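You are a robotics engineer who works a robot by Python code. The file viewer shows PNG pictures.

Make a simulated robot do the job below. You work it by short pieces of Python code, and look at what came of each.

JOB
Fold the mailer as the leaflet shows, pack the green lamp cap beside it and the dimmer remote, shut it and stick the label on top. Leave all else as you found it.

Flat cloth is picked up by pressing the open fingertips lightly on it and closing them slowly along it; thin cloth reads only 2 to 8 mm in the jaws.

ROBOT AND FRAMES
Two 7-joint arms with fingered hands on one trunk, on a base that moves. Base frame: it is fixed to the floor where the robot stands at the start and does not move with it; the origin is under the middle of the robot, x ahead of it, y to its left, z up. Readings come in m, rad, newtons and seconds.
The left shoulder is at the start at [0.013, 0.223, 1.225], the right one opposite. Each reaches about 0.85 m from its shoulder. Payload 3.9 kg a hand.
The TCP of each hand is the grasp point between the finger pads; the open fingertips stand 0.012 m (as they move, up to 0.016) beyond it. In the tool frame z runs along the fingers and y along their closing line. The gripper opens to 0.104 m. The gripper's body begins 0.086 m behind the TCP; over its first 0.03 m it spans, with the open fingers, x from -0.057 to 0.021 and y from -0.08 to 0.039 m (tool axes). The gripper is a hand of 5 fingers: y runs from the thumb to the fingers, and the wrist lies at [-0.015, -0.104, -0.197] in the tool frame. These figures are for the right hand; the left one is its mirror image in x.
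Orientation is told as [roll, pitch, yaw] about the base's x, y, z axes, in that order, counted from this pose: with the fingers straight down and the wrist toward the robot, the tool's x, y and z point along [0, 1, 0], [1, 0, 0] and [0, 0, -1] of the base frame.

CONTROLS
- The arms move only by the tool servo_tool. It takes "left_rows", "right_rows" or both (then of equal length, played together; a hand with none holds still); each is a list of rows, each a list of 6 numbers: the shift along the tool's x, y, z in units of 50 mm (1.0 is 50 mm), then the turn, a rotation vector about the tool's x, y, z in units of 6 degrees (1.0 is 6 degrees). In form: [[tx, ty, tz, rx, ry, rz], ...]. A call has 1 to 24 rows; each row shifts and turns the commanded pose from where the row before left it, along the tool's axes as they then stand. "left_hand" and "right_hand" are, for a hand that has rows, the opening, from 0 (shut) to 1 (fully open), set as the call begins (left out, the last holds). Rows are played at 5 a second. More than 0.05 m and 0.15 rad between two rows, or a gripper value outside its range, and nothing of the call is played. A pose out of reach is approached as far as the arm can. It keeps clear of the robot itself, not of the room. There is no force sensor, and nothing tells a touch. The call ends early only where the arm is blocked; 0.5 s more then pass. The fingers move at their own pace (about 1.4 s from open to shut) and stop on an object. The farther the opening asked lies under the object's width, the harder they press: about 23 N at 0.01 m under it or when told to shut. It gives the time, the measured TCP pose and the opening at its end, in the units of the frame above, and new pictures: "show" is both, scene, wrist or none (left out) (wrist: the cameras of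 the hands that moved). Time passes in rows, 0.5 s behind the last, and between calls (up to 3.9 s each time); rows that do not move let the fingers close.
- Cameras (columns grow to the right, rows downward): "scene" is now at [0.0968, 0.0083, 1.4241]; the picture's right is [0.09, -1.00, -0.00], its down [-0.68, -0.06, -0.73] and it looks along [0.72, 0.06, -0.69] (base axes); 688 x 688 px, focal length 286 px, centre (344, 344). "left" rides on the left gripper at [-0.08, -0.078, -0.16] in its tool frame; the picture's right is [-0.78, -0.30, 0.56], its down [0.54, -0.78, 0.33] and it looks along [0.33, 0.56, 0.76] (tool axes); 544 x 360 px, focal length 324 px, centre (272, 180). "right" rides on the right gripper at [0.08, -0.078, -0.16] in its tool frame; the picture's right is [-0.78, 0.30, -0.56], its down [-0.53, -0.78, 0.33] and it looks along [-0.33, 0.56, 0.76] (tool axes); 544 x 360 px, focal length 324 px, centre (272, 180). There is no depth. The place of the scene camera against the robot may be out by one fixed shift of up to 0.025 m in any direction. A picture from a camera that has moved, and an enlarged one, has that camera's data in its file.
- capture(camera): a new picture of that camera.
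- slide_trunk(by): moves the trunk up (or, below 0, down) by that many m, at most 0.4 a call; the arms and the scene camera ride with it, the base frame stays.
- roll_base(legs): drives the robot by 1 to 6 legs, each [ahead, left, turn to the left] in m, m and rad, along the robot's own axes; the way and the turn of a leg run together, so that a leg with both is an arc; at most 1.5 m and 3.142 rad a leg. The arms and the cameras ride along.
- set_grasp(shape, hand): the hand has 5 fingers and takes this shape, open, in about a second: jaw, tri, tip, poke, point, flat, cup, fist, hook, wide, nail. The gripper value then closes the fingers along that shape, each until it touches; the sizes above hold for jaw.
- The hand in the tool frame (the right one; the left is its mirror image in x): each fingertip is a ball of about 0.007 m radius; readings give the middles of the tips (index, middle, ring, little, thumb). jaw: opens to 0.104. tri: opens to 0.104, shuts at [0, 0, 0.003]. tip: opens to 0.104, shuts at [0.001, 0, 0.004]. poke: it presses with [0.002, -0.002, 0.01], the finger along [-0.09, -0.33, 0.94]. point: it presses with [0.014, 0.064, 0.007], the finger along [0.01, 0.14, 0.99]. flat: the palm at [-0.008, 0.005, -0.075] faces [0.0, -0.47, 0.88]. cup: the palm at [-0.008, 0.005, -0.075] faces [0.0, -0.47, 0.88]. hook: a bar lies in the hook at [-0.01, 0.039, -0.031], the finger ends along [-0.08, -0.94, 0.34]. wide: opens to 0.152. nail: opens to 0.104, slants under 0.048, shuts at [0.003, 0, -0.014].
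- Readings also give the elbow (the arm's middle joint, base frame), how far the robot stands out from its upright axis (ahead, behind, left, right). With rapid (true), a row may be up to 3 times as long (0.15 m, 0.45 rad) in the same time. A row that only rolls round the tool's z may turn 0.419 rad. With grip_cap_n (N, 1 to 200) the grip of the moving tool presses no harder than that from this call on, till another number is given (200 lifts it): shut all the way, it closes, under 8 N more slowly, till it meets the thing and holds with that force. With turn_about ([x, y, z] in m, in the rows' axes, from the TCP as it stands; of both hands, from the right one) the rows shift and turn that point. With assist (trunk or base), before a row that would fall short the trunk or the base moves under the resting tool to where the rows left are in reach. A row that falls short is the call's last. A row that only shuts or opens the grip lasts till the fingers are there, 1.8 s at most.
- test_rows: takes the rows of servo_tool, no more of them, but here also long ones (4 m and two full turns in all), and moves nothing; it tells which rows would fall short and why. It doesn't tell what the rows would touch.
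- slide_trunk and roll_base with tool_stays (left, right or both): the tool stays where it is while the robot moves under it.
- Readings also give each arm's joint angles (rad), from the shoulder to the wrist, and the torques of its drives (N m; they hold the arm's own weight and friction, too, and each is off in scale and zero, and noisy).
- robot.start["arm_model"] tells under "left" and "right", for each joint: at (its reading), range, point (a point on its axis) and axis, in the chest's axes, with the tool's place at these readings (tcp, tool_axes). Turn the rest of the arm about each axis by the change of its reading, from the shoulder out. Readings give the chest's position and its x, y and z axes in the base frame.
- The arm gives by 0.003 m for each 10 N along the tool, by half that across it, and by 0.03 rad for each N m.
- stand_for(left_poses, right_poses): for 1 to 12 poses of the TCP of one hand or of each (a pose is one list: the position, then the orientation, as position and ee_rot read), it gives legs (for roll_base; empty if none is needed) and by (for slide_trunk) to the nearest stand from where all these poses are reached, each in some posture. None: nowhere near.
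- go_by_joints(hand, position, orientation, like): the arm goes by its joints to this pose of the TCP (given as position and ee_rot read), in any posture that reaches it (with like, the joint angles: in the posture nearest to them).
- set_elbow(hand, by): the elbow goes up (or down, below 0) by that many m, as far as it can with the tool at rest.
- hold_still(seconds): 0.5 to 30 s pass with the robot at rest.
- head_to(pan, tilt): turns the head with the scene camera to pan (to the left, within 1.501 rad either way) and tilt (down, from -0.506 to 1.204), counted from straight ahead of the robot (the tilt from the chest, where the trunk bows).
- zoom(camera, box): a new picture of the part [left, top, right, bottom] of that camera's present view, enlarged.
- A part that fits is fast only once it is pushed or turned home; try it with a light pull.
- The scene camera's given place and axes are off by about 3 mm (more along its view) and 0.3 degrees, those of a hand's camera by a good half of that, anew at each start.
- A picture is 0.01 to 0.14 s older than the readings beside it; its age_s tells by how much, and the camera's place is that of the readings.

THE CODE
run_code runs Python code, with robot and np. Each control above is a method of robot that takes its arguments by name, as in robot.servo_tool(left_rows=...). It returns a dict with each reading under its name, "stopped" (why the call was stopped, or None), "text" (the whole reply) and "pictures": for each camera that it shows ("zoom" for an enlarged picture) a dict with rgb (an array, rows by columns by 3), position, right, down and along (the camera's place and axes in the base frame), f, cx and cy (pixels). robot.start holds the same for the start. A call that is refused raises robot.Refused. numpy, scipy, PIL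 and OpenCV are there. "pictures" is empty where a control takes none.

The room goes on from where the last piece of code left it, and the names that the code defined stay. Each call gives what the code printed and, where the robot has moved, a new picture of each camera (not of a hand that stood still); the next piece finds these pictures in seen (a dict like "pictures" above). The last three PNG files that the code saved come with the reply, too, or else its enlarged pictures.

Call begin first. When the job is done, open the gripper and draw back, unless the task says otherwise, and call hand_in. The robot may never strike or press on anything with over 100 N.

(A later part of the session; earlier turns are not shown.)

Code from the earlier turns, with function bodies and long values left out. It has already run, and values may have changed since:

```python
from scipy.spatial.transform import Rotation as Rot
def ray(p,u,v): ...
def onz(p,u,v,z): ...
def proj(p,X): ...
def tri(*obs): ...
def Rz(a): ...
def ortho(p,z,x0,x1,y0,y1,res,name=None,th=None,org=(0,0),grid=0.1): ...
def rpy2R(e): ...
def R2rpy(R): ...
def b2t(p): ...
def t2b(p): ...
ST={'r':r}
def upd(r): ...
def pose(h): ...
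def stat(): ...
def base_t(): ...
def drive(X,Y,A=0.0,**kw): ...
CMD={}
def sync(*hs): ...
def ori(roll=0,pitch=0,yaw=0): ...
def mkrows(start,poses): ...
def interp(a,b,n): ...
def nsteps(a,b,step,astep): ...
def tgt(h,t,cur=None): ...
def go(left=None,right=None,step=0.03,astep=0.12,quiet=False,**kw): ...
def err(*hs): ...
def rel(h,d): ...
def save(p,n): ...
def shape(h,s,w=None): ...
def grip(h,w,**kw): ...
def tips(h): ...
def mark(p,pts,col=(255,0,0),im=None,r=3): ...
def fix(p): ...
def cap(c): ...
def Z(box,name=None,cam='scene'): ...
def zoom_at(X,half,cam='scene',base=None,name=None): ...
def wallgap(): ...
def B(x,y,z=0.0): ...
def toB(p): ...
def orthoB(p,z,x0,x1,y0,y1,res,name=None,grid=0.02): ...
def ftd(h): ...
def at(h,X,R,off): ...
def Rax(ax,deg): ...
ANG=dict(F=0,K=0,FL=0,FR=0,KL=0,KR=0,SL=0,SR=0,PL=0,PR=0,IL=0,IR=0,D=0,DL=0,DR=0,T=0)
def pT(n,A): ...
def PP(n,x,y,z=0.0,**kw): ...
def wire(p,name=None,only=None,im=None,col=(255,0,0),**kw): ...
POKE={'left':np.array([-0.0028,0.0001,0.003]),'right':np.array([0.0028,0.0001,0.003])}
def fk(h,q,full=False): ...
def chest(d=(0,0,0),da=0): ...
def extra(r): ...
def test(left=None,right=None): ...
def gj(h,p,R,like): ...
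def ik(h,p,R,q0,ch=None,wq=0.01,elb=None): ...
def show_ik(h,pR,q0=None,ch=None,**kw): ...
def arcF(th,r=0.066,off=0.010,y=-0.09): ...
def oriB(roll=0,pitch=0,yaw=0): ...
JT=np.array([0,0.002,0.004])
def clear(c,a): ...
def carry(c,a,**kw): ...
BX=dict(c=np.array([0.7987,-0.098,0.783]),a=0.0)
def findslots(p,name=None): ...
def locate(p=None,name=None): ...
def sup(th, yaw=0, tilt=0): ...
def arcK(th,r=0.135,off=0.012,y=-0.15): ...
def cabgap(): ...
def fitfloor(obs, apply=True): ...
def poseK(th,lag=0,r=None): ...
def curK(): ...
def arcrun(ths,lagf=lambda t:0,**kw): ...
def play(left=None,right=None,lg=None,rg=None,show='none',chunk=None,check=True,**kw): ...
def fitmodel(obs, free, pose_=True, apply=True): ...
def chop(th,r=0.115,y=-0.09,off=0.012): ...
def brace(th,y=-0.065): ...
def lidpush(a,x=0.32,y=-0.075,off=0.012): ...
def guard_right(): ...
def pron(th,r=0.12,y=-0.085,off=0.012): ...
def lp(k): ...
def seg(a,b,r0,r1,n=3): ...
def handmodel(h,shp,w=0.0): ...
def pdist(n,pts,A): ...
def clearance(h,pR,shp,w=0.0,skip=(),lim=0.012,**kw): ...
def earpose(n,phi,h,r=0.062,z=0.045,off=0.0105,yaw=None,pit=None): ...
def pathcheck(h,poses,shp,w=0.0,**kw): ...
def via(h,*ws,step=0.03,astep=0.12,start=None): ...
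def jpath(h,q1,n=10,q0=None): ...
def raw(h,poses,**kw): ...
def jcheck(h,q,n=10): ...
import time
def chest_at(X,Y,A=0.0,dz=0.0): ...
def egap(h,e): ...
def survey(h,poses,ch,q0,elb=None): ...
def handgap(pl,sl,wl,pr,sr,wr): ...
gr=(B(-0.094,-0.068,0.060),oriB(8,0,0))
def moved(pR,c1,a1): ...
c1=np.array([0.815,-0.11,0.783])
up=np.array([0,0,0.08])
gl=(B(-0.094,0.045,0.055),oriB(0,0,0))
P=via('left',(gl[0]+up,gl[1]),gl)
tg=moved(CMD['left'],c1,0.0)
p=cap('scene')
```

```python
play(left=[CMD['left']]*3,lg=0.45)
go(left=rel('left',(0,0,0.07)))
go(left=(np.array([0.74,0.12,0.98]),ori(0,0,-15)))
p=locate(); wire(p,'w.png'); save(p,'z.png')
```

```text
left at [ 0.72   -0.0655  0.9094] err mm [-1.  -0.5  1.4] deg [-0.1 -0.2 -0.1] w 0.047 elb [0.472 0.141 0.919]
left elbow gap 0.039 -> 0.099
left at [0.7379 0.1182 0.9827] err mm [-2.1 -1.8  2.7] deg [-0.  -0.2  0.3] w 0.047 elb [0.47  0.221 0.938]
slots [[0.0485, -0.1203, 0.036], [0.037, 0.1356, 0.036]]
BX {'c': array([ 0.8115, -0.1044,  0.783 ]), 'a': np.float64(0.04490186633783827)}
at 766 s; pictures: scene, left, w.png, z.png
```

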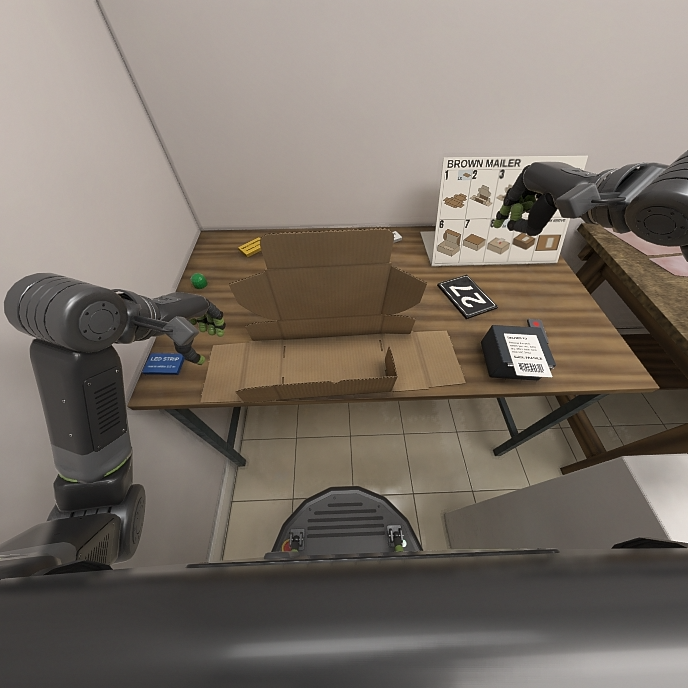

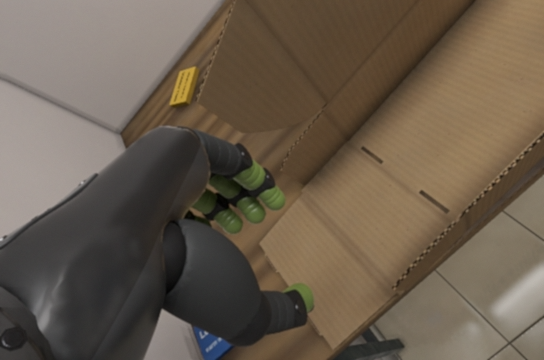

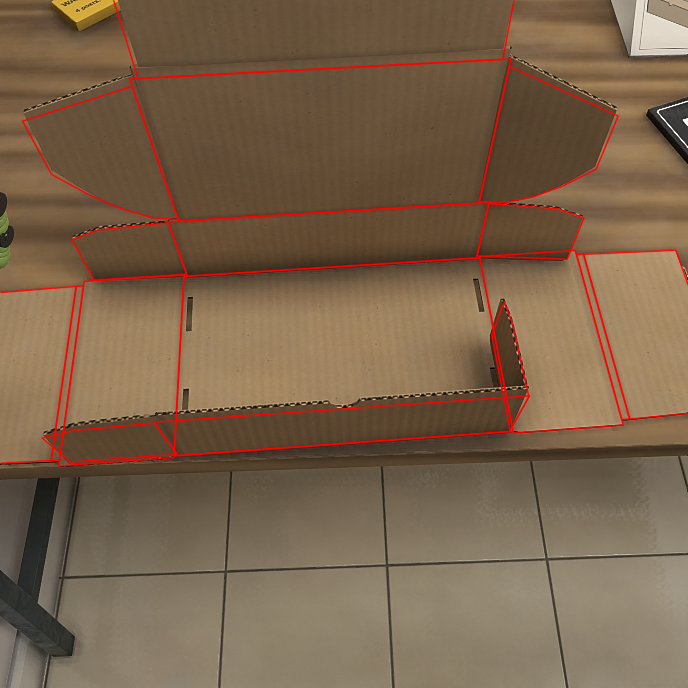

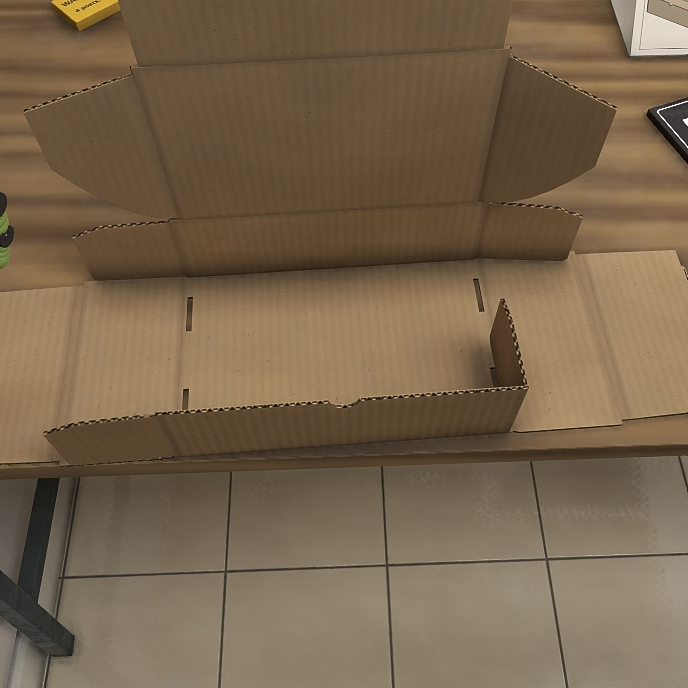

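```python
fitmodel([(p,134,69,'D',0.345,0.1235),(p,510,49,'D',0.345,-0.1235),(p,24,112,'DL',0.311,0.2025),(p,616,111,'DR',0.311,-0.2025),(p,527,387,'F',-0.176,-0.132),(p,156,416,'F',-0.176,0.132),(p,46,433,'FL',-0.158,0.2145),(p,582,216,'KR',0.158,-0.2145),(p,73,238,'KL',0.158,0.2145),(p,189.5,314,'floor',0.0463,0.128),(p,478.5,295,'floor',0.0463,-0.128),(p,503,299,'FR',-0.158,-0.2145)],['F','K','DR','DL','FR','KR','KL'])
print(ftd('left').round(4))
def hookpose(n,phi,h,r=0.060,z=0.062,off=0.0145,yaw=20,pit=-32,roll=0):
    sx=1; sy=1 if n[1]=='L' else -1
    X=PP(n,sx*(0.0875+z),sy*(0.132+r),-off,**{n:phi})
    return at(h,X,oriB(roll,pit,-sy*yaw),POKE[h])
for yaw in (10,30,50):
  print('yaw',yaw)
  for phi in (0,20,45,70,90,120,145):
    pR=hookpose('KR',phi,'right',yaw=yaw,z=np.interp(phi,[0,45,90],[0.066,0.06,0.05]))
    print(phi,toB(pR[0]).round(3),clearance('right',pR,'poke',KR=phi,lim=0.012))
```

```text
c [ 0.8117 -0.105   0.783 ] a 0.0489 {'F': np.float64(84.4), 'K': np.float64(93.8), 'DR': np.float64(21.7), 'DL': np.float64(0.0), 'FR': np.float64(92.2), 'KR': np.float64(7.5), 'KL': np.float64(-0.0)} res [2.1 0.5 0.2 0.4 1.7 0.7 1.3 1.4 0.3 0.8 0.9 0.1]
[[-0.0056  0.0302  0.0044]
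 [ 0.0107  0.0306  0.0037]
 [ 0.0275  0.0311  0.0004]
 [ 0.0422  0.0332 -0.0118]
 [ 0.0006 -0.0321  0.0035]]
yaw 10
0 [ 0.096 -0.195  0.069] {'KR': (2, (4, 5, -11)), 'DR': (-11, (3, 1, -95))}
20 [ 0.075 -0.196  0.065] {'KR': (1, (4, 5, -11)), 'DR': (-10, (10, 25, -80))}
45 [ 0.05  -0.188  0.06 ] {'KR': (2, (4, 5, -11)), 'DR': (10, (-10, 26, -80))}
70 [ 0.031 -0.169  0.053] {'KR': (2, (5, 11, -26))}
90 [ 0.023 -0.15   0.048] {'FR': (2, (12, -14, -42)), 'KR': (2, (5, 11, -26))}
120 [ 0.024 -0.118  0.048] {'FR': (-5, (5, -36, -80)), 'KR': (4, (3, 0, 3))}
145 [ 0.037 -0.094  0.049] {'KR': (4, (3, 0, 3))}
yaw 30
0 [ 0.098 -0.195  0.069] {'KR': (1, (4, 5, -11)), 'DR': (3, (3, 1, -95))}
20 [ 0.076 -0.197  0.065] {'KR': (2, (4, 5, -11)), 'DR': (-3, (10, 25, -80))}
45 [ 0.051 -0.188  0.06 ] {'KR': (3, (4, 5, -11)), 'DR': (9, (-10, 26, -80))}
70 [ 0.033 -0.169  0.053] {'KR': (4, (4, 5, -11))}
90 [ 0.024 -0.15   0.048] {'KR': (4, (3, 0, 3))}
120 [ 0.025 -0.118  0.048] {'FR': (-11, (12, -28, -45)), 'KR': (4, (3, 0, 3))}
145 [ 0.038 -0.094  0.049] {'FR': (-2, (5, -36, -80)), 'KR': (2, (-10, 28, -32)), 'DR': (8, (-48, 20, -46))}
yaw 50
0 [ 0.099 -0.195  0.069] {'KR': (2, (4, 5, -11))}
20 [ 0.078 -0.196  0.065] {'KR': (3, (4, 5, -11)), 'DR': (4, (10, 25, -80))}
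45 [ 0.053 -0.188  0.06 ] {'KR': (4, (4, 5, -11)), 'DR': (9, (5, 18, -82))}
70 [ 0.034 -0.169  0.053] {'KR': (4, (3, 0, 3)), 'DR': (9, (-30, 26, -80))}
90 [ 0.025 -0.15   0.048] {'KR': (4, (3, 0, 3)), 'DR': (4, (-48, 26, -80))}
120 [ 0.026 -0.118  0.048] {'FR': (-2, (12, -14, -42)), 'KR': (3, (-10, 28, -32)), 'DR': (0, (-48, 26, -80))}
145 [ 0.039 -0.094  0.049] {'K': (6, (-48, 20, -46)), 'D': (3, (-48, 20, -46)), 'FR': (-4, (8, -32, -62)), 'KR': (0, (-30, 25, -36)), 'DR': (-4, (-48, 26, -80))}
at 766 s; pictures: none, as the robot has not moved
```

```python
import itertools
def mind(W,r,names,A):
    return min(float((pdist(n,W,A)-r).min()) for n in names)
def earopt(n,h,phis,others,pref=(30,-30,0),zs=(0.05,0.058,0.066),rs=(0.06,),yaws=range(-10,71,10),pits=(-15,-22,-29,-36),rolls=(-10,0,10,20),A0=None):
    sx=1 if n[0]=='K' else -1; sy=1 if n[1]=='L' else -1
    P,r=handmodel(h,'poke'); tipi=np.linalg.norm(P-POKE[h],axis=1)<0.032
    layers=[]
    for phi in phis:
        A=dict(A0 or ANG,**{n:phi}); L=[]
        Rp,tp=pT(n,A); nrm=Rz(BX['a'])@Rp[:,2]
        for yaw,pit,roll,z,rr in itertools.product(yaws,pits,rolls,zs,rs):
            R=oriB(0,0,-sy*yaw)@Rot.from_euler('y',pit,degrees=True).as_matrix()@Rot.from_euler('x',-sy*roll,degrees=True).as_matrix()
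            R=Rz(BX['a']-np.radians(sy*yaw))@ori(-sy*roll,pit,0)
            off=0.016
            for it in range(2):
                X=B(*(Rp@np.array([sx*(0.0875+z),sy*(0.132+rr),-off])+tp)); pR=at(h,X,R,POKE[h]); W=pR[0]+P@R.T
                d=(pdist(n,W,A)-r); off-=d[tipi].min()
            if off>0.02 or off<0.008: continue
            c=min(mind(W,r,others,A),d[~tipi].min()+0.006)
            L.append((min(c,0.012)*1000-0.02*abs(yaw-pref[0])-0.03*abs(pit-pref[1])-0.03*abs(roll-pref[2])-60*(z-0.05),np.array([yaw,pit,roll,z*1000]),pR,c,off))
        L.sort(key=lambda t:-t[0]); layers.append(L[:80])
    S=[np.array([l[0] for l in layers[0]])]; bp=[]
    for a,b in zip(layers[:-1],layers[1:]):
        D=np.array([[ (np.abs(x[1]-y[1])**2).sum()*0.004 for x in a] for y in b]); T=S[-1][None]-D
        bp.append(T.argmax(1)); S.append(T.max(1)+np.array([y[0] for y in b]))
    i=S[-1].argmax(); idx=[i]
    for b in bp[::-1]: i=b[i]; idx.append(i)
    out={}
    for phi,L,i in zip(phis,layers,idx[::-1]):
        print(phi,L[i][1],'clr',round(L[i][3],4),'off',round(L[i][4],4)); out[phi]=L[i][2]
    return out
t0=time.time()
KRp=earopt('KR','right',[0,20,45,70,90,110,130,145],['DR','FR','D','K','F'])
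print(time.time()-t0)
```

```text
0 [ 30. -36.  10.  58.] clr 0.0161 off 0.0127
20 [ 30. -36.  10.  58.] clr 0.0126 off 0.0114
45 [ 30. -36.  10.  50.] clr 0.0121 off 0.0102
70 [ 30. -29.  10.  50.] clr 0.0146 off 0.0102
90 [ 20. -29.  10.  58.] clr 0.0131 off 0.0101
110 [  0. -15.   0.  66.] clr 0.0139 off 0.0126
130 [ 10. -22.   0.  58.] clr 0.0134 off 0.0117
145 [ 10. -29.   0.  58.] clr 0.0147 off 0.01
44.0477557182312
at 766 s; pictures: none, as the robot has not moved
```

```python
hold=at('left',B(-0.008,0.045,0.0),oriB(0,0,-55),JT)
print(clearance('left',hold,'jaw',0.9,lim=0.02),[handgap(hold,'jaw',0.9,KRp[k],'poke',0) for k in KRp])
ps=[KRp[k] for k in (0,45,90,110,145)]
for X,Y,A,dz in ((0.36,-0.126,0,0.05),(0.41,-0.10,0,0.05),(0.36,-0.07,0,0.05)):
    print(X,Y,A,dz); ch=chest_at(X,Y,A,dz)
    survey('right',ps,ch,[0.9,1.1,-0.9,2.0,1.0,-0.9,0.4],elb=(0.45,-0.7,1.2))
    survey('right',ps,ch,[0.2,0.3,-0.3,1.9,0.8,-1.0,0.0],elb=(0.45,-0.35,0.9))
    survey('left',[hold],ch,[0.5,0.5,-0.8,1.6,1.0,-1.0,-0.5])
```

```text
{'floor': (-7, (-6, 54, 4)), 'K': (12, (46, 58, -58)), 'table': -4} [0.187, 0.179, 0.163, 0.141, 0.121, 0.066, 0.063, 0.052]
0.36 -0.126 0 0.05
[ 0.84  0.76 -1.49  1.22  0.67  0.33  0.59] 0.0 0.0 elb [ 0.557 -0.559  1.109] gap 0.091 wr [ 0.779 -0.444  0.937]
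[ 0.72  0.83 -1.42  1.38  0.88  0.29  0.29] 0.0 0.0 elb [ 0.525 -0.576  1.099] gap 0.079 wr [ 0.731 -0.436  0.926]
[ 0.94  0.82 -1.78  1.66  2.32  0.49 -0.92] 0.0 0.0 elb [ 0.558 -0.574  1.132] gap 0.114 wr [ 0.692 -0.366  0.956]
[ 0.02 -0.15 -0.21  1.78  2.81  0.92 -2.95] 0.003 0.04 elb [ 0.393 -0.296  0.954] gap 0.189 wr [ 0.686 -0.24   1.01 ]
[ 0.51  0.54 -1.19  1.68  2.67  0.82 -1.76] 0.0 0.0 elb [ 0.516 -0.499  1.025] gap 0.023 wr [ 0.677 -0.251  0.963]
[ 0.31  0.09  0.18  1.22  1.28 -0.94 -1.27] 0.0 0.0 elb [ 0.484 -0.381  0.971] gap 0.105 wr [ 0.779 -0.444  0.937]
[ 0.17  0.02  0.26  1.38  1.22 -1.   -1.27] 0.0 0.0 elb [ 0.44  -0.358  0.956] gap 0.127 wr [ 0.731 -0.436  0.926]
[ 0.01 -0.07  0.12  1.66  0.83 -0.83 -0.85] 0.0 0.0 elb [ 0.391 -0.328  0.95 ] gap 0.157 wr [ 0.692 -0.366  0.956]
[ 0.04 -0.09 -0.22  1.79 -0.24 -0.94  0.18] 0.0 0.0 elb [ 0.398 -0.312  0.952] gap 0.173 wr [ 0.689 -0.252  1.011]
[ 0.03  0.05 -0.36  1.68 -0.19 -0.54  0.27] 0.0 0.0 elb [ 0.394 -0.357  0.95 ] gap 0.128 wr [ 0.677 -0.25   0.963]
[ 0.43  0.41 -0.79  1.53  0.74 -0.94 -0.28] 0.0 0.0 elb [0.507 0.216 1.003] gap 0.104 wr [0.748 0.033 0.984]
0.41 -0.1 0 0.05
[ 0.7   0.9  -1.38  1.4   0.68  0.32  0.5 ] 0.0 0.0 elb [ 0.563 -0.566  1.111] gap 0.094 wr [ 0.779 -0.444  0.937]
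[ 0.56  0.95 -1.31  1.53  0.86  0.31  0.24] 0.0 0.0 elb [ 0.531 -0.578  1.104] gap 0.084 wr [ 0.731 -0.436  0.926]
[ 0.76  0.96 -1.63  1.8   2.25  0.48 -0.98] 0.0 0.0 elb [ 0.558 -0.578  1.126] gap 0.109 wr [ 0.692 -0.366  0.956]
[-0.01  0.3  -0.53  1.96  2.81  1.02 -2.45] 0.004 0.06 elb [ 0.431 -0.407  0.96 ] gap 0.078 wr [ 0.68  -0.24   1.004]
[ 0.42  0.66 -1.22  1.85  2.59  0.87 -1.69] 0.0 0.0 elb [ 0.535 -0.508  1.033] gap 0.025 wr [ 0.677 -0.251  0.963]
[ 0.15  0.14  0.21  1.4   1.33 -0.98 -1.23] 0.0 0.0 elb [ 0.485 -0.372  0.959] gap 0.114 wr [ 0.779 -0.444  0.937]
[ 0.02  0.07  0.28  1.53  1.31 -1.02 -1.26] 0.0 0.0 elb [ 0.441 -0.35   0.951] gap 0.135 wr [ 0.731 -0.436  0.926]
[-0.14 -0.    0.14  1.8   0.93 -0.83 -0.86] 0.0 0.0 elb [ 0.392 -0.324  0.95 ] gap 0.161 wr [ 0.692 -0.366  0.956]
[-0.12 -0.03 -0.2   1.96 -0.19 -0.94  0.16] 0.0 0.0 elb [ 0.397 -0.307  0.95 ] gap 0.178 wr [ 0.689 -0.252  1.011]
[-0.13  0.12 -0.33  1.85 -0.17 -0.54  0.26] 0.0 0.0 elb [ 0.393 -0.354  0.952] gap 0.131 wr [ 0.677 -0.25   0.963]
[ 0.31  0.39 -0.78  1.69  0.59 -0.98 -0.17] 0.0 0.0 elb [0.524 0.237 0.986] gap 0.083 wr [0.748 0.033 0.984]
0.36 -0.07 0 0.05
[ 0.87  0.82 -1.54  1.14  0.54  0.45  0.76] 0.0 0.0 elb [ 0.55  -0.518  1.122] gap 0.107 wr [ 0.779 -0.444  0.937]
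[ 0.76  0.9  -1.48  1.31  0.69  0.41  0.53] 0.0 0.0 elb [ 0.519 -0.537  1.118] gap 0.099 wr [ 0.731 -0.436  0.926]
[ 0.93  0.93 -1.75  1.64  2.08  0.4  -0.68] 0.0 0.0 elb [ 0.535 -0.543  1.145] gap 0.126 wr [ 0.692 -0.366  0.956]
[ 0.04  0.18 -0.38  1.82  2.81  0.94 -2.6 ] 0.008 0.12 elb [ 0.4   -0.343  0.954] gap 0.142 wr [ 0.675 -0.223  0.998]
[ 0.53  0.69 -1.23  1.72  2.67  0.74 -1.66] 0.0 0.0 elb [ 0.508 -0.486  1.051] gap 0.053 wr [ 0.677 -0.251  0.963]
[ 0.33  0.2   0.2   1.14  1.4  -0.99 -1.32] 0.0 0.0 elb [ 0.49  -0.362  0.98 ] gap 0.126 wr [ 0.779 -0.444  0.937]
[ 0.18  0.15  0.26  1.31  1.37 -1.02 -1.31] 0.0 0.0 elb [ 0.443 -0.347  0.962] gap 0.139 wr [ 0.731 -0.436  0.926]
[ 0.02  0.09  0.14  1.64  0.99 -0.83 -0.86] 0.0 0.0 elb [ 0.392 -0.322  0.951] gap 0.163 wr [ 0.692 -0.366  0.956]
[ 0.03  0.05 -0.16  1.83 -0.07 -0.94  0.15] 0.0 0.0 elb [ 0.396 -0.303  0.95 ] gap 0.182 wr [ 0.689 -0.252  1.011]
[ 0.01  0.19 -0.31  1.72 -0.02 -0.52  0.22] 0.0 0.0 elb [ 0.39  -0.347  0.954] gap 0.138 wr [ 0.677 -0.25   0.963]
[ 0.45  0.28 -0.82  1.48  0.63 -0.96 -0.2 ] 0.0 0.0 elb [0.519 0.231 0.994] gap 0.089 wr [0.748 0.033 0.984]
at 766 s; pictures: none, as the robot has not moved
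```

```python
go(right=(np.array([0.99,-0.38,1.15]),ori(0,-28,15)))
for k in range(5):
    upd(robot.set_elbow(hand='right',by=-0.04)); e=b2t(ST['r']['right_elbow']); print(e.round(3),round(cabgap(),3),ST['r'].get('stopped'),extra(ST['r']))
    if cabgap()<0.04: break
stat()
```

```text
right at [ 0.9883 -0.3778  1.1511] err mm [-1.7  2.2  1.1] deg [0.1 0.2 0.1] w 0.0 elb [ 0.577 -0.588  1.145]
[ 0.59  -0.564  1.113] 0.104 None {}
[ 0.603 -0.514  1.068] 0.075 None {}
[ 0.619 -0.454  1.042] 0.093 None {}
[ 0.629 -0.412  1.035] 0.123 None {'right hand out of reach, approached as far as the arm can': 'row 1'}
[ 0.628 -0.409  1.035] 0.125 None {'right hand out of reach, approached as far as the arm can': 'row 1'}
left p [0.7403 0.1185 0.9831] rpy [  0.   -0.1 -14.7] w 0.047 jaw elb [0.468 0.222 0.939] q [0.272, 0.379, 0.061, 2.351, 0.562, -1.906, 0.089]
right p [ 0.9896 -0.3777  1.1508] rpy [  0.2 -27.8  15.1] w 0.0 poke elb [ 0.628 -0.409  1.035] q [0.892, 0.182, 0.106, 1.653, 0.447, -1.461, -0.236]
base [ 0.3602 -0.126 ] -0.003 chest [ 0.3322 -0.124   1.2259] t 773.1 out [0.663, 0.341, 0.412, 0.363] trunk [-0.34, 0.051]
at 773 s; pictures: scene, right
```

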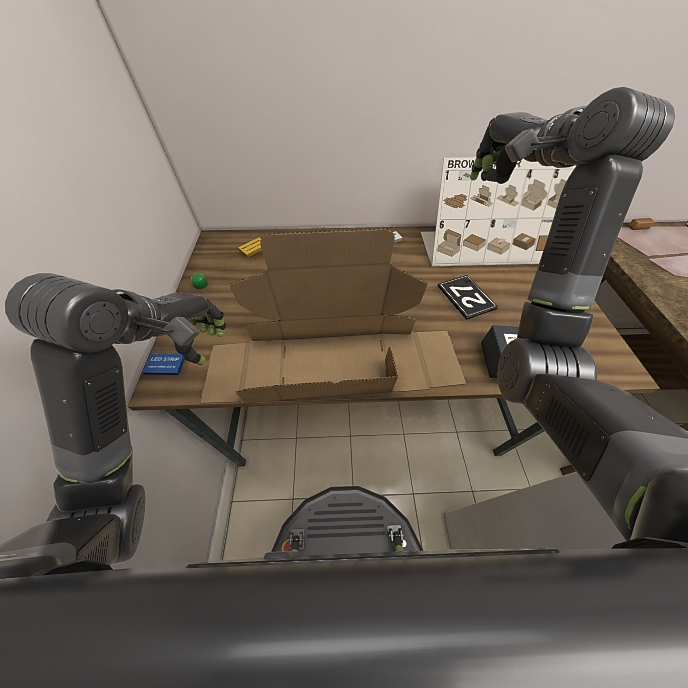

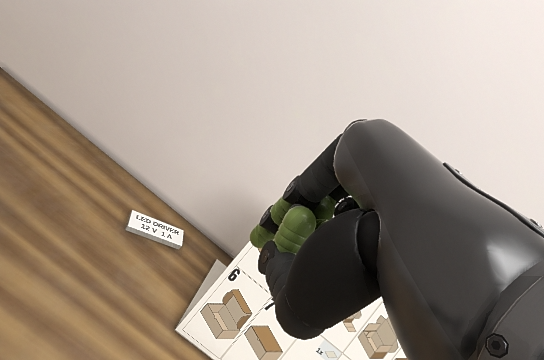

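```python
sync()
def press(h,x,y,yaw,w=0.9,z=-0.003,from_above=0.12):
    hp=lambda zz: at(h,B(x,y,zz),oriB(0,0,yaw),JT)
    grip(h,0.3)
    P=via(h,hp(from_above),hp(0.03)); print('path',pathcheck(h,P,'jaw',0.3))
    play(**{h:P}); play(**{h:[CMD[h]]*5,('lg' if h=='left' else 'rg'):w})
    print('clr',clearance(h,hp(0.01),'jaw',w))
    go(**{h:hp(0.010)},quiet=True); go(**{h:hp(z)},step=0.004)
go(left=at('left',B(-0.03,0.10,0.16),oriB(0,0,-40),JT))
press('left',-0.010,0.045,-55)
def flappush(n,h,back,x=0.275,y=0.185,pit=-45,yaw=15):
    sy=1 if n[1]=='L' else -1
    X=PP(n,x,sy*y,0.0075)+Rz(BX['a'])@np.array([back,0,0])
    return at(h,X,oriB(0,pit,-sy*yaw),POKE[h])
f0=flappush('DR','right',-0.03)
P=via('right',(np.array([0.85,-0.40,1.08]),f0[1]),(f0[0]+np.array([-0.02,-0.03,0.02]),f0[1]),f0)
print(pathcheck('right',P,'poke'))
play(right=P); err('right')
```

```text
left at [ 0.7696 -0.0046  0.9425] err mm [-5.7  0.8 -4.5] deg [ 0.1 -0.1 -0.2] w 0.0471 elb [0.506 0.214 0.95 ]
path {}
clr {'floor': (3, (-6, 54, 4)), 'table': 6}
left at [ 0.7976 -0.0597  0.7924] err mm [-0.7 -0.8  8.4] deg [-1.  -1.3 -0.2] w 0.0899 elb [0.483 0.186 0.929]
{}
right at [ 0.8289 -0.2864  0.9681] err mm [-3.2 -1.1 -1.1] deg [-0.4 -0.2 -0.2] w 0.0 elb [ 0.364 -0.414  0.905]
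at 794 s; pictures: scene, right, left
```

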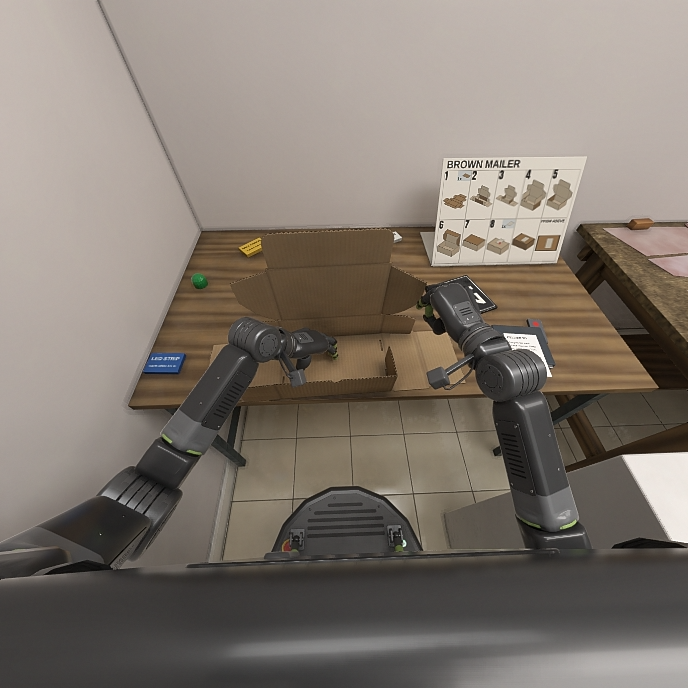

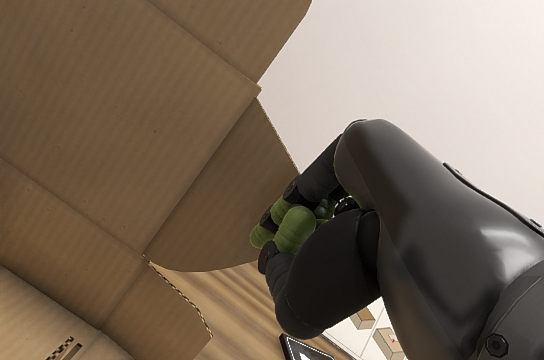

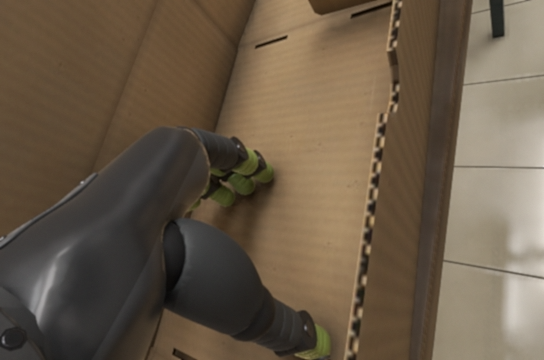

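```python
go(right=flappush('DR','right',0.05),step=0.008)
p1=zoom_at(B(0.06,0,0.12),115); wire(p1,'w1.png')
go(right=f0,step=0.02)
p=zoom_at(B(0.06,0,0.12),115); wire(p,'w.png')
```

```text
right at [ 0.912  -0.284   0.9695] err mm [-0.  -2.6  0.3] deg [-0.4 -0.2 -0.2] w 0.0 elb [ 0.443 -0.409  0.912]
right at [ 0.8352 -0.2875  0.9707] err mm [ 3.1 -2.1  1.5] deg [-0.4 -0.2 -0.2] w 0.0 elb [ 0.37  -0.416  0.906]
at 798 s; pictures: scene, right, w1.png, w.png
```

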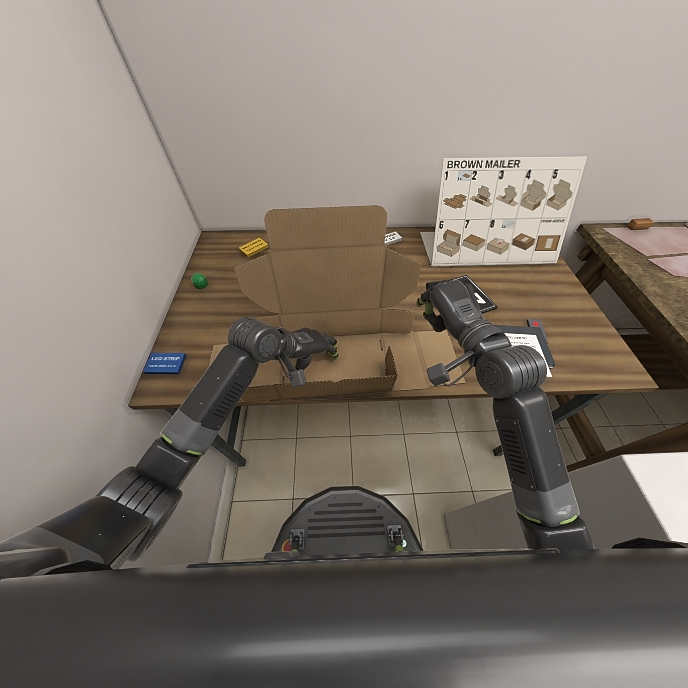

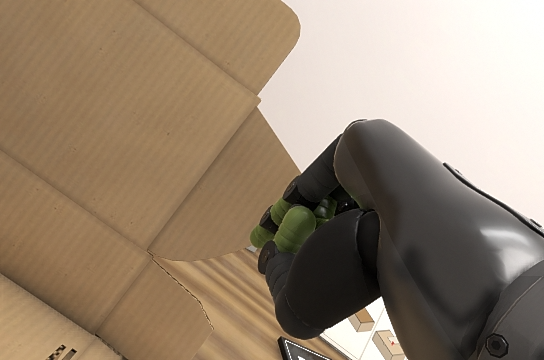

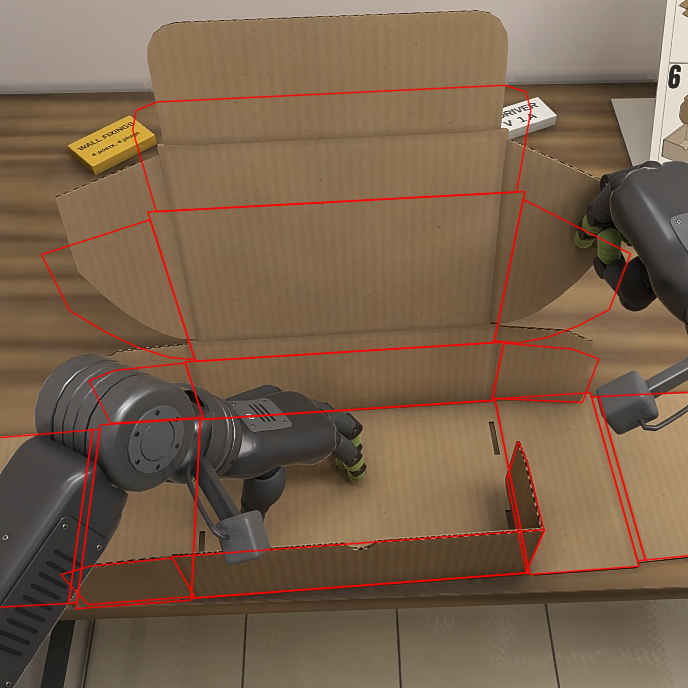

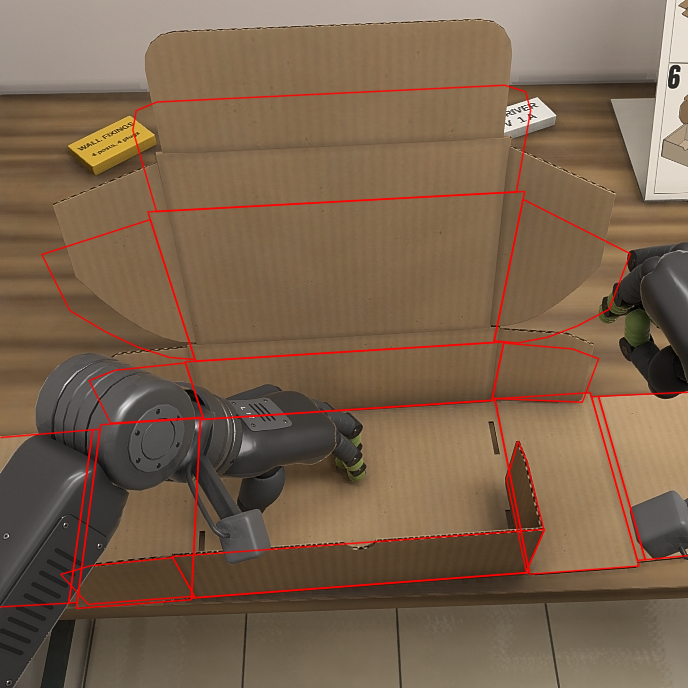

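```python
fitmodel([(p,157,152,'D',0.345,0.1235),(p,511,137,'D',0.345,-0.1235),(p,53,205,'DL',0.311,0.2025),(p,615,194,'DR',0.311,-0.2025),(p,494,327,'K',0.1755,-0.1235),(p,594,345,'KR',0.158,-0.2145)],['K','D','DR','DL','KR'],pose_=False)
HK={'phi':[0,20,45,70,90,110,130,145],'yaw':[30,30,30,27,18,8,8,10],'pit':[-36,-36,-35,-30,-26,-21,-22,-28],'roll':[10,10,10,10,7,2,0,0],'z':[.058,.056,.052,.052,.058,.063,.06,.058],'off':[.0127,.0114,.0103,.0102,.0104,.012,.0117,.010]}
def hookp(n,h,phi,r=0.060,doff=0.0,dz=0.0,**kw):
    g=lambda k: np.interp(phi,HK['phi'],HK[k]); sy=1 if n[1]=='L' else -1
    R=Rz(BX['a']-np.radians(sy*g('yaw')))@ori(-sy*g('roll'),g('pit'),0)
    X=PP(n,0.0875+g('z')+dz,sy*(0.132+r),-g('off')-doff,**dict(kw,**{n:phi}))
    return at(h,X,R,POKE[h])
for phi in (7,20,45,70,90,110,130,145):
    for K in (ANG['K'],90):
        print(phi,round(K),clearance('right',hookp('KR','right',phi,K=K),'poke',KR=phi,K=K),end='  ')
    print()
a0=hookp('KR','right',ANG['KR'],r=0.115,doff=0.006); a1=hookp('KR','right',ANG['KR'],r=0.060,doff=0.006)
P=via('right',(a0[0]+np.array([-0.01,-0.01,0.04]),a0[1]),a0,a1,step=0.015)
print(pathcheck('right',P,'poke'))
```

```text
c [ 0.8117 -0.105   0.783 ] a 0.0489 {'K': np.float64(82.6), 'D': np.float64(-2.9), 'DR': np.float64(20.4), 'DL': np.float64(0.6), 'KR': np.float64(7.1)} res [1.8 1.9 0.4 0.9 2.9 1.1]
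7 83 {'KR': (-3, (4, 5, -11))}  7 90 {'KR': (-1, (4, 5, -11))}  
20 83 {'KR': (-3, (4, 5, -11))}  20 90 {'KR': (-1, (4, 5, -11))}  
45 83 {'KR': (-2, (5, 11, -26))}  45 90 {'KR': (0, (4, 5, -11))}  
70 83 {'KR': (0, (3, 0, 3))}  70 90 {'KR': (0, (3, 0, 3))}  
90 83 {'KR': (0, (3, 0, 3))}  90 90 {'KR': (0, (3, 0, 3))}  
110 83 {'KR': (2, (4, 5, -11))}  110 90 {'FR': (8, (12, -28, -45)), 'KR': (1, (4, 5, -11))}  
130 83 {'KR': (2, (3, 0, 3))}  130 90 {'KR': (1, (4, 5, -11))}  
145 83 {'KR': (0, (3, 0, 3))}  145 90 {'KR': (0, (3, 0, 3))}  
{'dispenser': 20, 'KR': 1}
at 798 s; pictures: none, as the robot has not moved
```

```python
a0=hookp('KR','right',ANG['KR'],r=0.115,doff=0.009); a1=hookp('KR','right',ANG['KR'],r=0.060,doff=0.009)
play(right=via('right',(a0[0]+np.array([-0.01,-0.01,0.04]),a0[1]),a0,a1,step=0.015)); err('right')
p0=zoom_at(B(0.04,-0.1,0.06),70); wire(p0,'w0.png')
play(right=[hookp('KR','right',f,K=85) for f in np.arange(7,71,7)]); err('right','left')
p=zoom_at(B(0.04,-0.1,0.06),70); wire(p,'w.png',KR=70,K=85)
```

```text
right elbow gap 0.021 -> 0.069 [ 0.38  -0.416  0.903]
right elbow gap 0.035 -> 0.125 [ 0.414 -0.36   0.902]
right elbow gap 0.041 -> 0.078 [ 0.477 -0.407  0.92 ]
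right at [ 0.9316 -0.3013  0.8395] err mm [ 1.5 -4.1 -0.5] deg [-0.3 -0.5 -0.3] w 0.0 elb [ 0.49  -0.421  0.929]
right at [ 0.8656 -0.278   0.8441] err mm [ 6.2 -9.5  2.6] deg [-0.5 -0.9 -1. ] w 0.0 elb [ 0.426 -0.42   0.909]
left at [ 0.797  -0.0604  0.7951] err mm [-1.3 -1.5 11.1] deg [-1.6 -2.1 -0.2] w 0.0915 elb [0.481 0.187 0.93 ]
at 812 s; pictures: scene, right, w0.png, w.png
```

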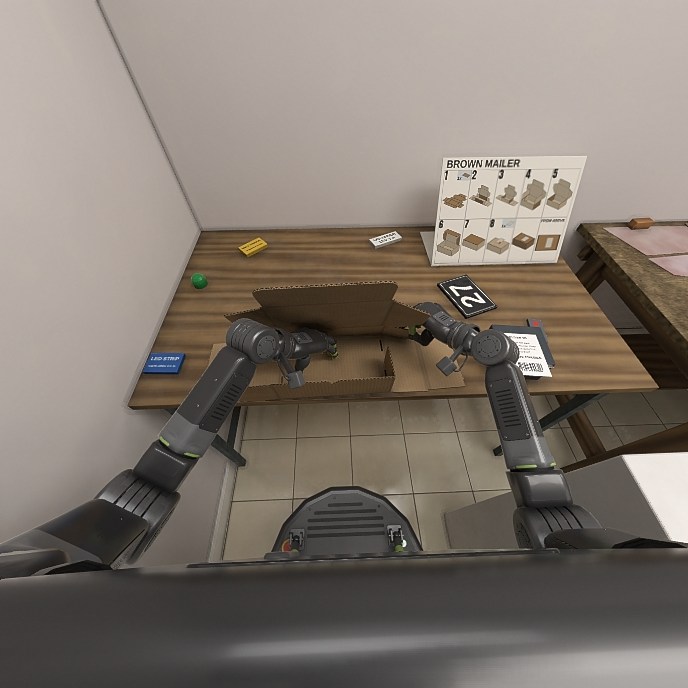

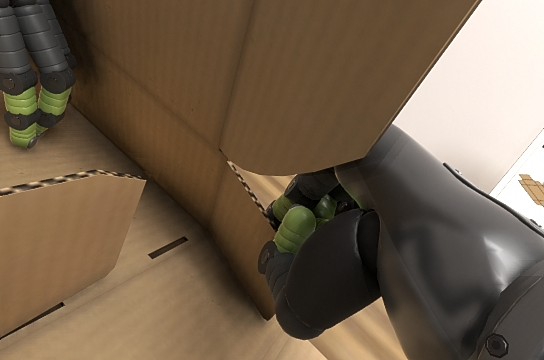

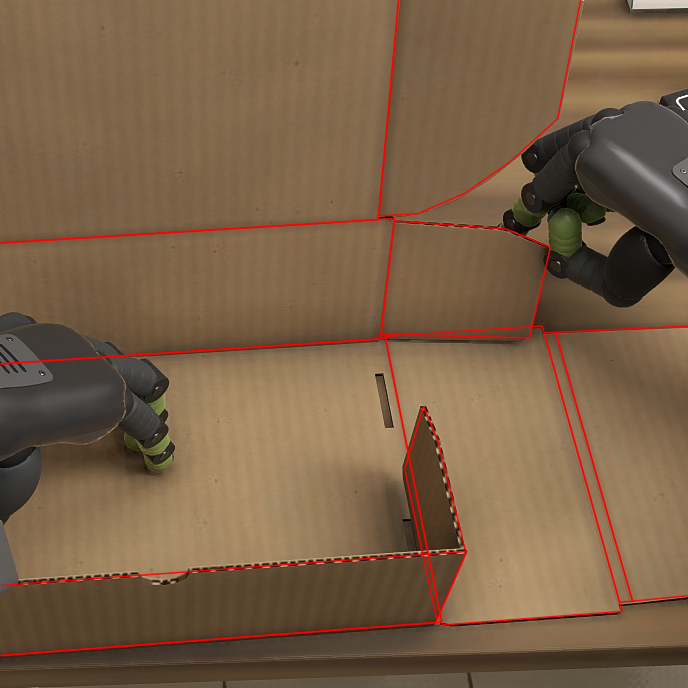

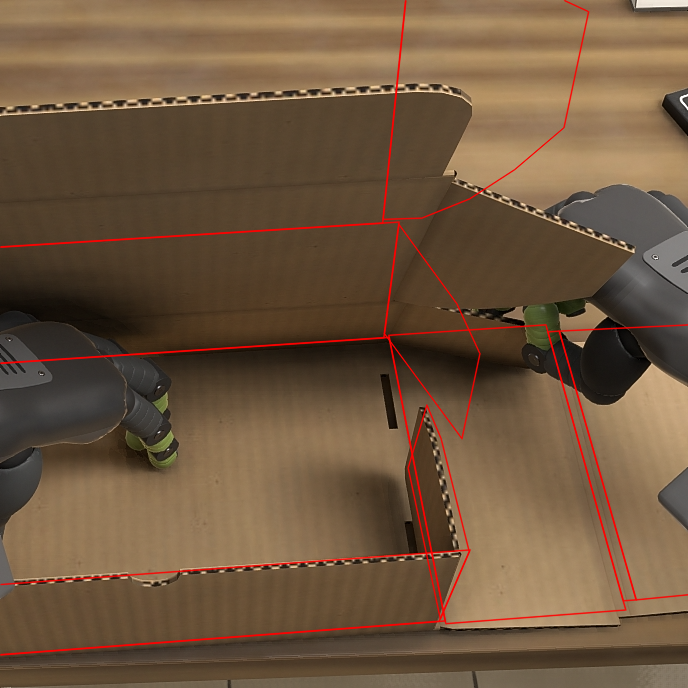

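```python
play(right=[hookp('KR','right',f,K=85) for f in np.arange(63,6,-7)]); err('right','left')
a0=hookp('KR','right',7,r=0.14,doff=0.009,K=85)
go(right=a0,step=0.02)
p=zoom_at(B(0.06,0,0.12),115); wire(p,'w.png',K=95)
```

```text
right elbow gap 0.054 -> 0.077 [ 0.442 -0.408  0.914]
right at [ 0.9185 -0.2991  0.8403] err mm [-0.4 -2.5 -1.3] deg [-0.2 -0.4 -0.2] w 0.0 elb [ 0.479 -0.42   0.925]
left at [ 0.7962 -0.0582  0.7933] err mm [-2.1  0.8  9.3] deg [-0.8 -1.3 -0.4] w 0.0941 elb [0.486 0.187 0.931]
right elbow gap 0.044 -> 0.072 [ 0.491 -0.413  0.924]
right at [ 0.9224 -0.3805  0.8395] err mm [ 0.4 -3.5 -2.2] deg [-0.2 -0.4 -0.3] w 0.0 elb [ 0.494 -0.429  0.933]
at 818 s; pictures: scene, right, w.png
```

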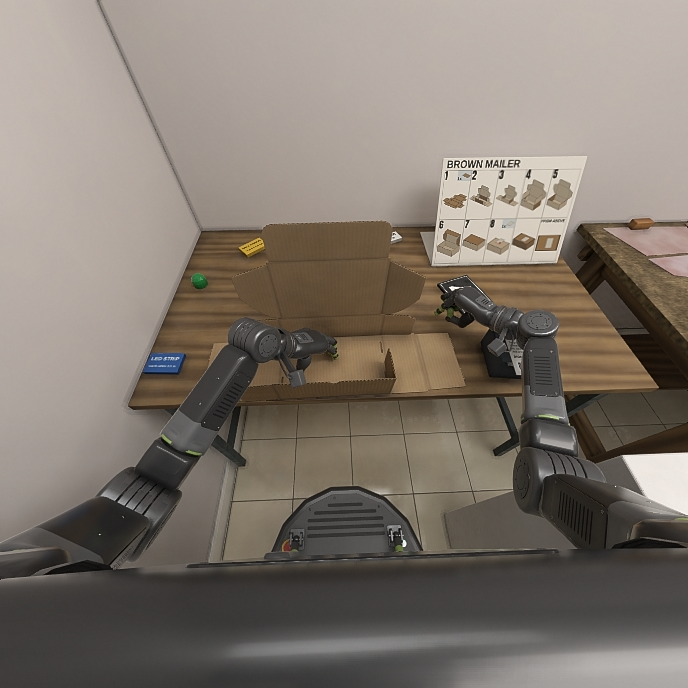

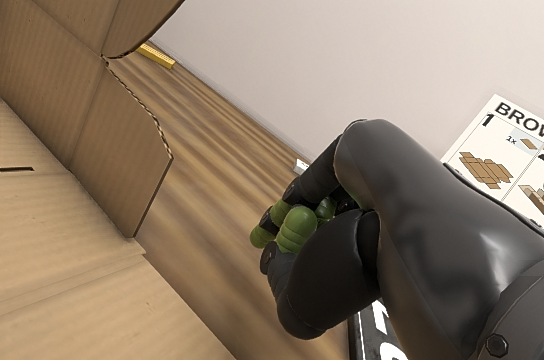

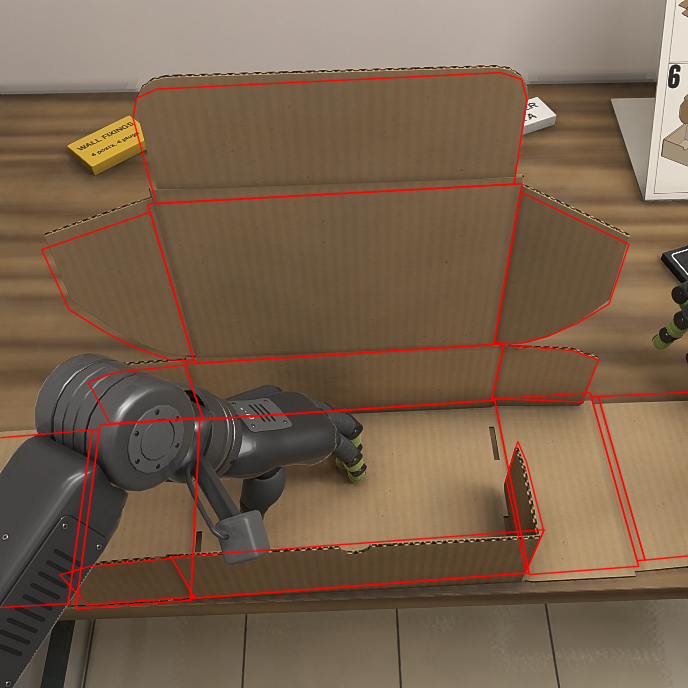

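```python
fitmodel([(p,150,189,'D',0.345,0.1235),(p,522,175,'D',0.345,-0.1235),(p,44,237,'DL',0.311,0.2025),(p,629,237,'DR',0.311,-0.2025),(p,599,358,'KR',0.158,-0.2145),(p,494,443,'floor',0.0463,-0.128),(p,635,576,'SR',-0.089,-0.2245),(p,539,536,'F',-0.176,-0.132),(p,78,607,'SL',-0.089,0.2245)],['K','D','DR','KR','F'])
f0=flappush('DR','right',-0.03)
P=via('right',rel('right',(-0.02,0,0.10)),(f0[0]+np.array([-0.01,-0.06,0.0]),f0[1]),f0)
print(pathcheck('right',P,'poke'))
play(right=P)
X=PP('DR',0.275,-0.185,0.0075,K=79)
go(right=at('right',X,f0[1],POKE['right']),step=0.01)
go(right=(f0[0]+np.array([0,-0.07,0]),f0[1]))
p=zoom_at(B(0.06,0,0.12),115); wire(p,'w.png',K=81)
```

```text
c [ 0.8088 -0.104   0.783 ] a 0.0278 {'K': np.float64(94.5), 'D': np.float64(-6.9), 'DR': np.float64(19.9), 'KR': np.float64(1.2), 'F': np.float64(85.1)} res [0.7 0.7 0.9 0.5 0.5 0.9 1.9 1.4 4.4]
{}
right elbow gap 0.049 -> 0.051 [ 0.49  -0.434  0.933]
right elbow gap 0.047 -> 0.047 [ 0.486 -0.438  0.932]
right elbow gap 0.040 -> 0.040 [ 0.486 -0.445  0.937]
right elbow gap 0.035 -> 0.035 [ 0.485 -0.45   0.937]
right elbow gap 0.049 -> 0.045 [ 0.453 -0.44   0.925]
right at [ 0.9204 -0.2869  0.9753] err mm [-0.3 -3.9  0.6] deg [-0.2 -0.2 -0.3] w 0.0 elb [ 0.453 -0.417  0.916]
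right elbow gap 0.033 -> 0.115 [ 0.41  -0.37   0.901]
right elbow gap 0.046 -> 0.071 [ 0.368 -0.414  0.906]
right at [ 0.8374 -0.3594  0.9749] err mm [-1.9 -4.2  1.5] deg [-0.1 -0.3 -0.2] w 0.0 elb [ 0.368 -0.414  0.906]
at 835 s; pictures: scene, right, w.png
```

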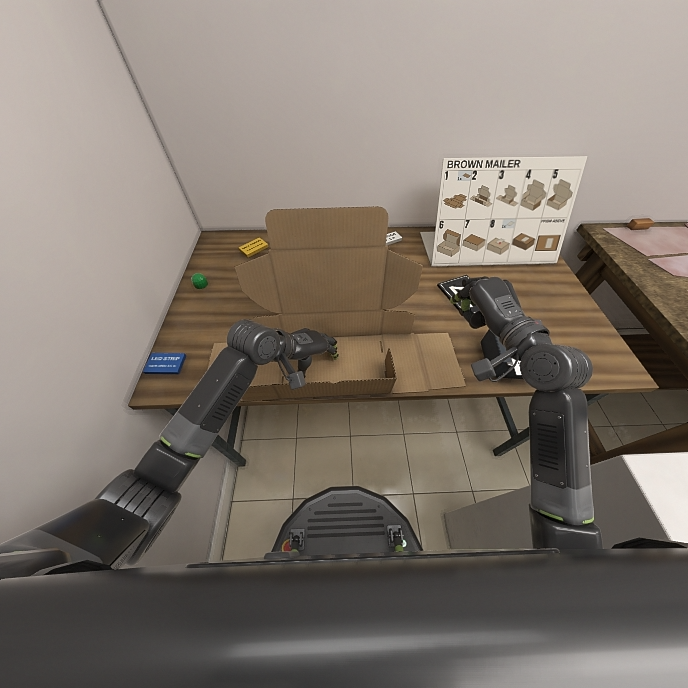

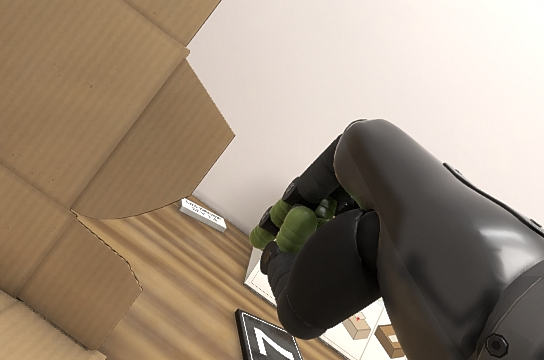

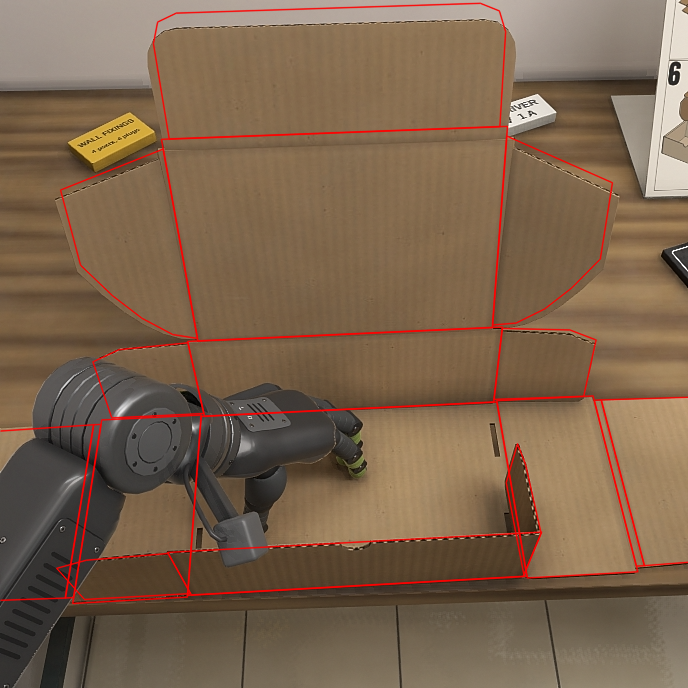

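```python
fitmodel([(p,159,149,'D',0.345,0.1235),(p,513,137,'D',0.345,-0.1235),(p,56,200,'DL',0.311,0.2025),(p,620,197,'DR',0.311,-0.2025),(p,595,342,'KR',0.158,-0.2145),(p,494.5,440,'floor',0.0463,-0.128),(p,634,572,'SR',-0.089,-0.2245),(p,540,533,'F',-0.176,-0.132),(p,73,604,'SL',-0.089,0.2245)],['K','D','DR','KR','F'])
go(left=rel('left',(0,0,0.022)),quiet=True); grip('left',0.3); go(left=rel('left',(-0.02,0,0.13)))
go(right=rel('right',(-0.06,0.0,0.02)))
drive(0.39,-0.08,0.0); sync(); stat()
for yaw in (-20,-35):
  for x in (0.005,0.012,0.02):
    hp=at('left',B(x,0.06,0.007),oriB(0,0,yaw),JT); print(yaw,x,clearance('left',hp,'jaw',0.9,K=85,lim=0.02))
A0=dict(ANG,K=85)
KRp=earopt('KR','right',[0,20,45,70,90,110,130,145],['DR','FR','D','K','F','SR','floor'],pref=(40,-30,5),zs=(0.035,0.045,0.055),rs=(0.066,),yaws=range(0,61,15),pits=(-15,-24,-33),rolls=(-10,0,10),A0=A0)
```

```text
c [ 0.8087 -0.1034  0.783 ] a 0.0233 {'K': np.float64(85.0), 'D': np.float64(-6.9), 'DR': np.float64(20.0), 'KR': np.float64(-1.5), 'F': np.float64(85.1)} res [1.  0.9 0.1 1.7 1.2 0.6 2.3 0.2 1.7]
left at [ 0.7769 -0.058   0.9325] err mm [-1.4  0.9 -3.5] deg [-0.2 -0.1 -0.1] w 0.0317 elb [0.532 0.187 0.958]
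right at [ 0.7779 -0.3572  0.9938] err mm [-1.3 -1.9  0.4] deg [-0.1 -0.2 -0.2] w 0.0 elb [ 0.313 -0.424  0.911]
left p [ 0.8081 -0.0124  0.9327] rpy [ -0.1  -0.2 -52.3] w 0.0317 jaw elb [0.561 0.234 0.956] q [0.49, 0.307, -0.461, 2.005, 0.726, -1.604, -0.152]
right p [ 0.8098 -0.3115  0.9939] rpy [ -0.2 -45.2  16.6] w 0.0 poke elb [ 0.344 -0.379  0.913] q [-0.225, 0.23, 0.222, 2.354, 0.73, -0.756, -0.346]
base [ 0.3854 -0.0817] -0.003 chest [ 0.3594 -0.0787  1.2266] t 843.4 out [0.491, 0.342, 0.383, 0.364] trunk [-0.34, 0.052]
-20 0.005 {'floor': (0, (-6, 54, 4)), 'K': (11, (46, 58, -58)), 'D': (19, (46, 58, -58)), 'table': 3}
-20 0.012 {'floor': (0, (-6, 54, 4)), 'K': (4, (46, 58, -58)), 'D': (15, (46, 58, -58)), 'table': 3}
-20 0.02 {'floor': (0, (-6, 54, 4)), 'K': (-4, (46, 58, -58)), 'D': (10, (47, 47, -65)), 'table': 3}
-35 0.005 {'floor': (0, (-6, 54, 4)), 'K': (7, (46, 58, -58)), 'D': (17, (46, 58, -58)), 'table': 3}
-35 0.012 {'floor': (0, (-6, 54, 4)), 'K': (0, (46, 58, -58)), 'D': (12, (46, 58, -58)), 'table': 3}
-35 0.02 {'floor': (0, (-6, 54, 4)), 'K': (-8, (46, 58, -58)), 'D': (6, (47, 47, -65)), 'table': 3}
0 [ 45. -33.  10.  55.] clr 0.0161 off 0.0134
20 [ 45. -33.  10.  55.] clr 0.0173 off 0.0121
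45 [ 45. -33.  10.  55.] clr 0.0191 off 0.0103
70 [ 45. -33.  10.  45.] clr 0.0165 off 0.0101
90 [ 45. -33.  10.  45.] clr 0.0136 off 0.0101
110 [ 45. -33.  10.  55.] clr 0.0119 off 0.01
130 [ 30. -24.   0.  55.] clr 0.0118 off 0.01
145 [ 30. -24.   0.  55.] clr 0.0133 off 0.0099
at 843 s; pictures: scene, right, left
```

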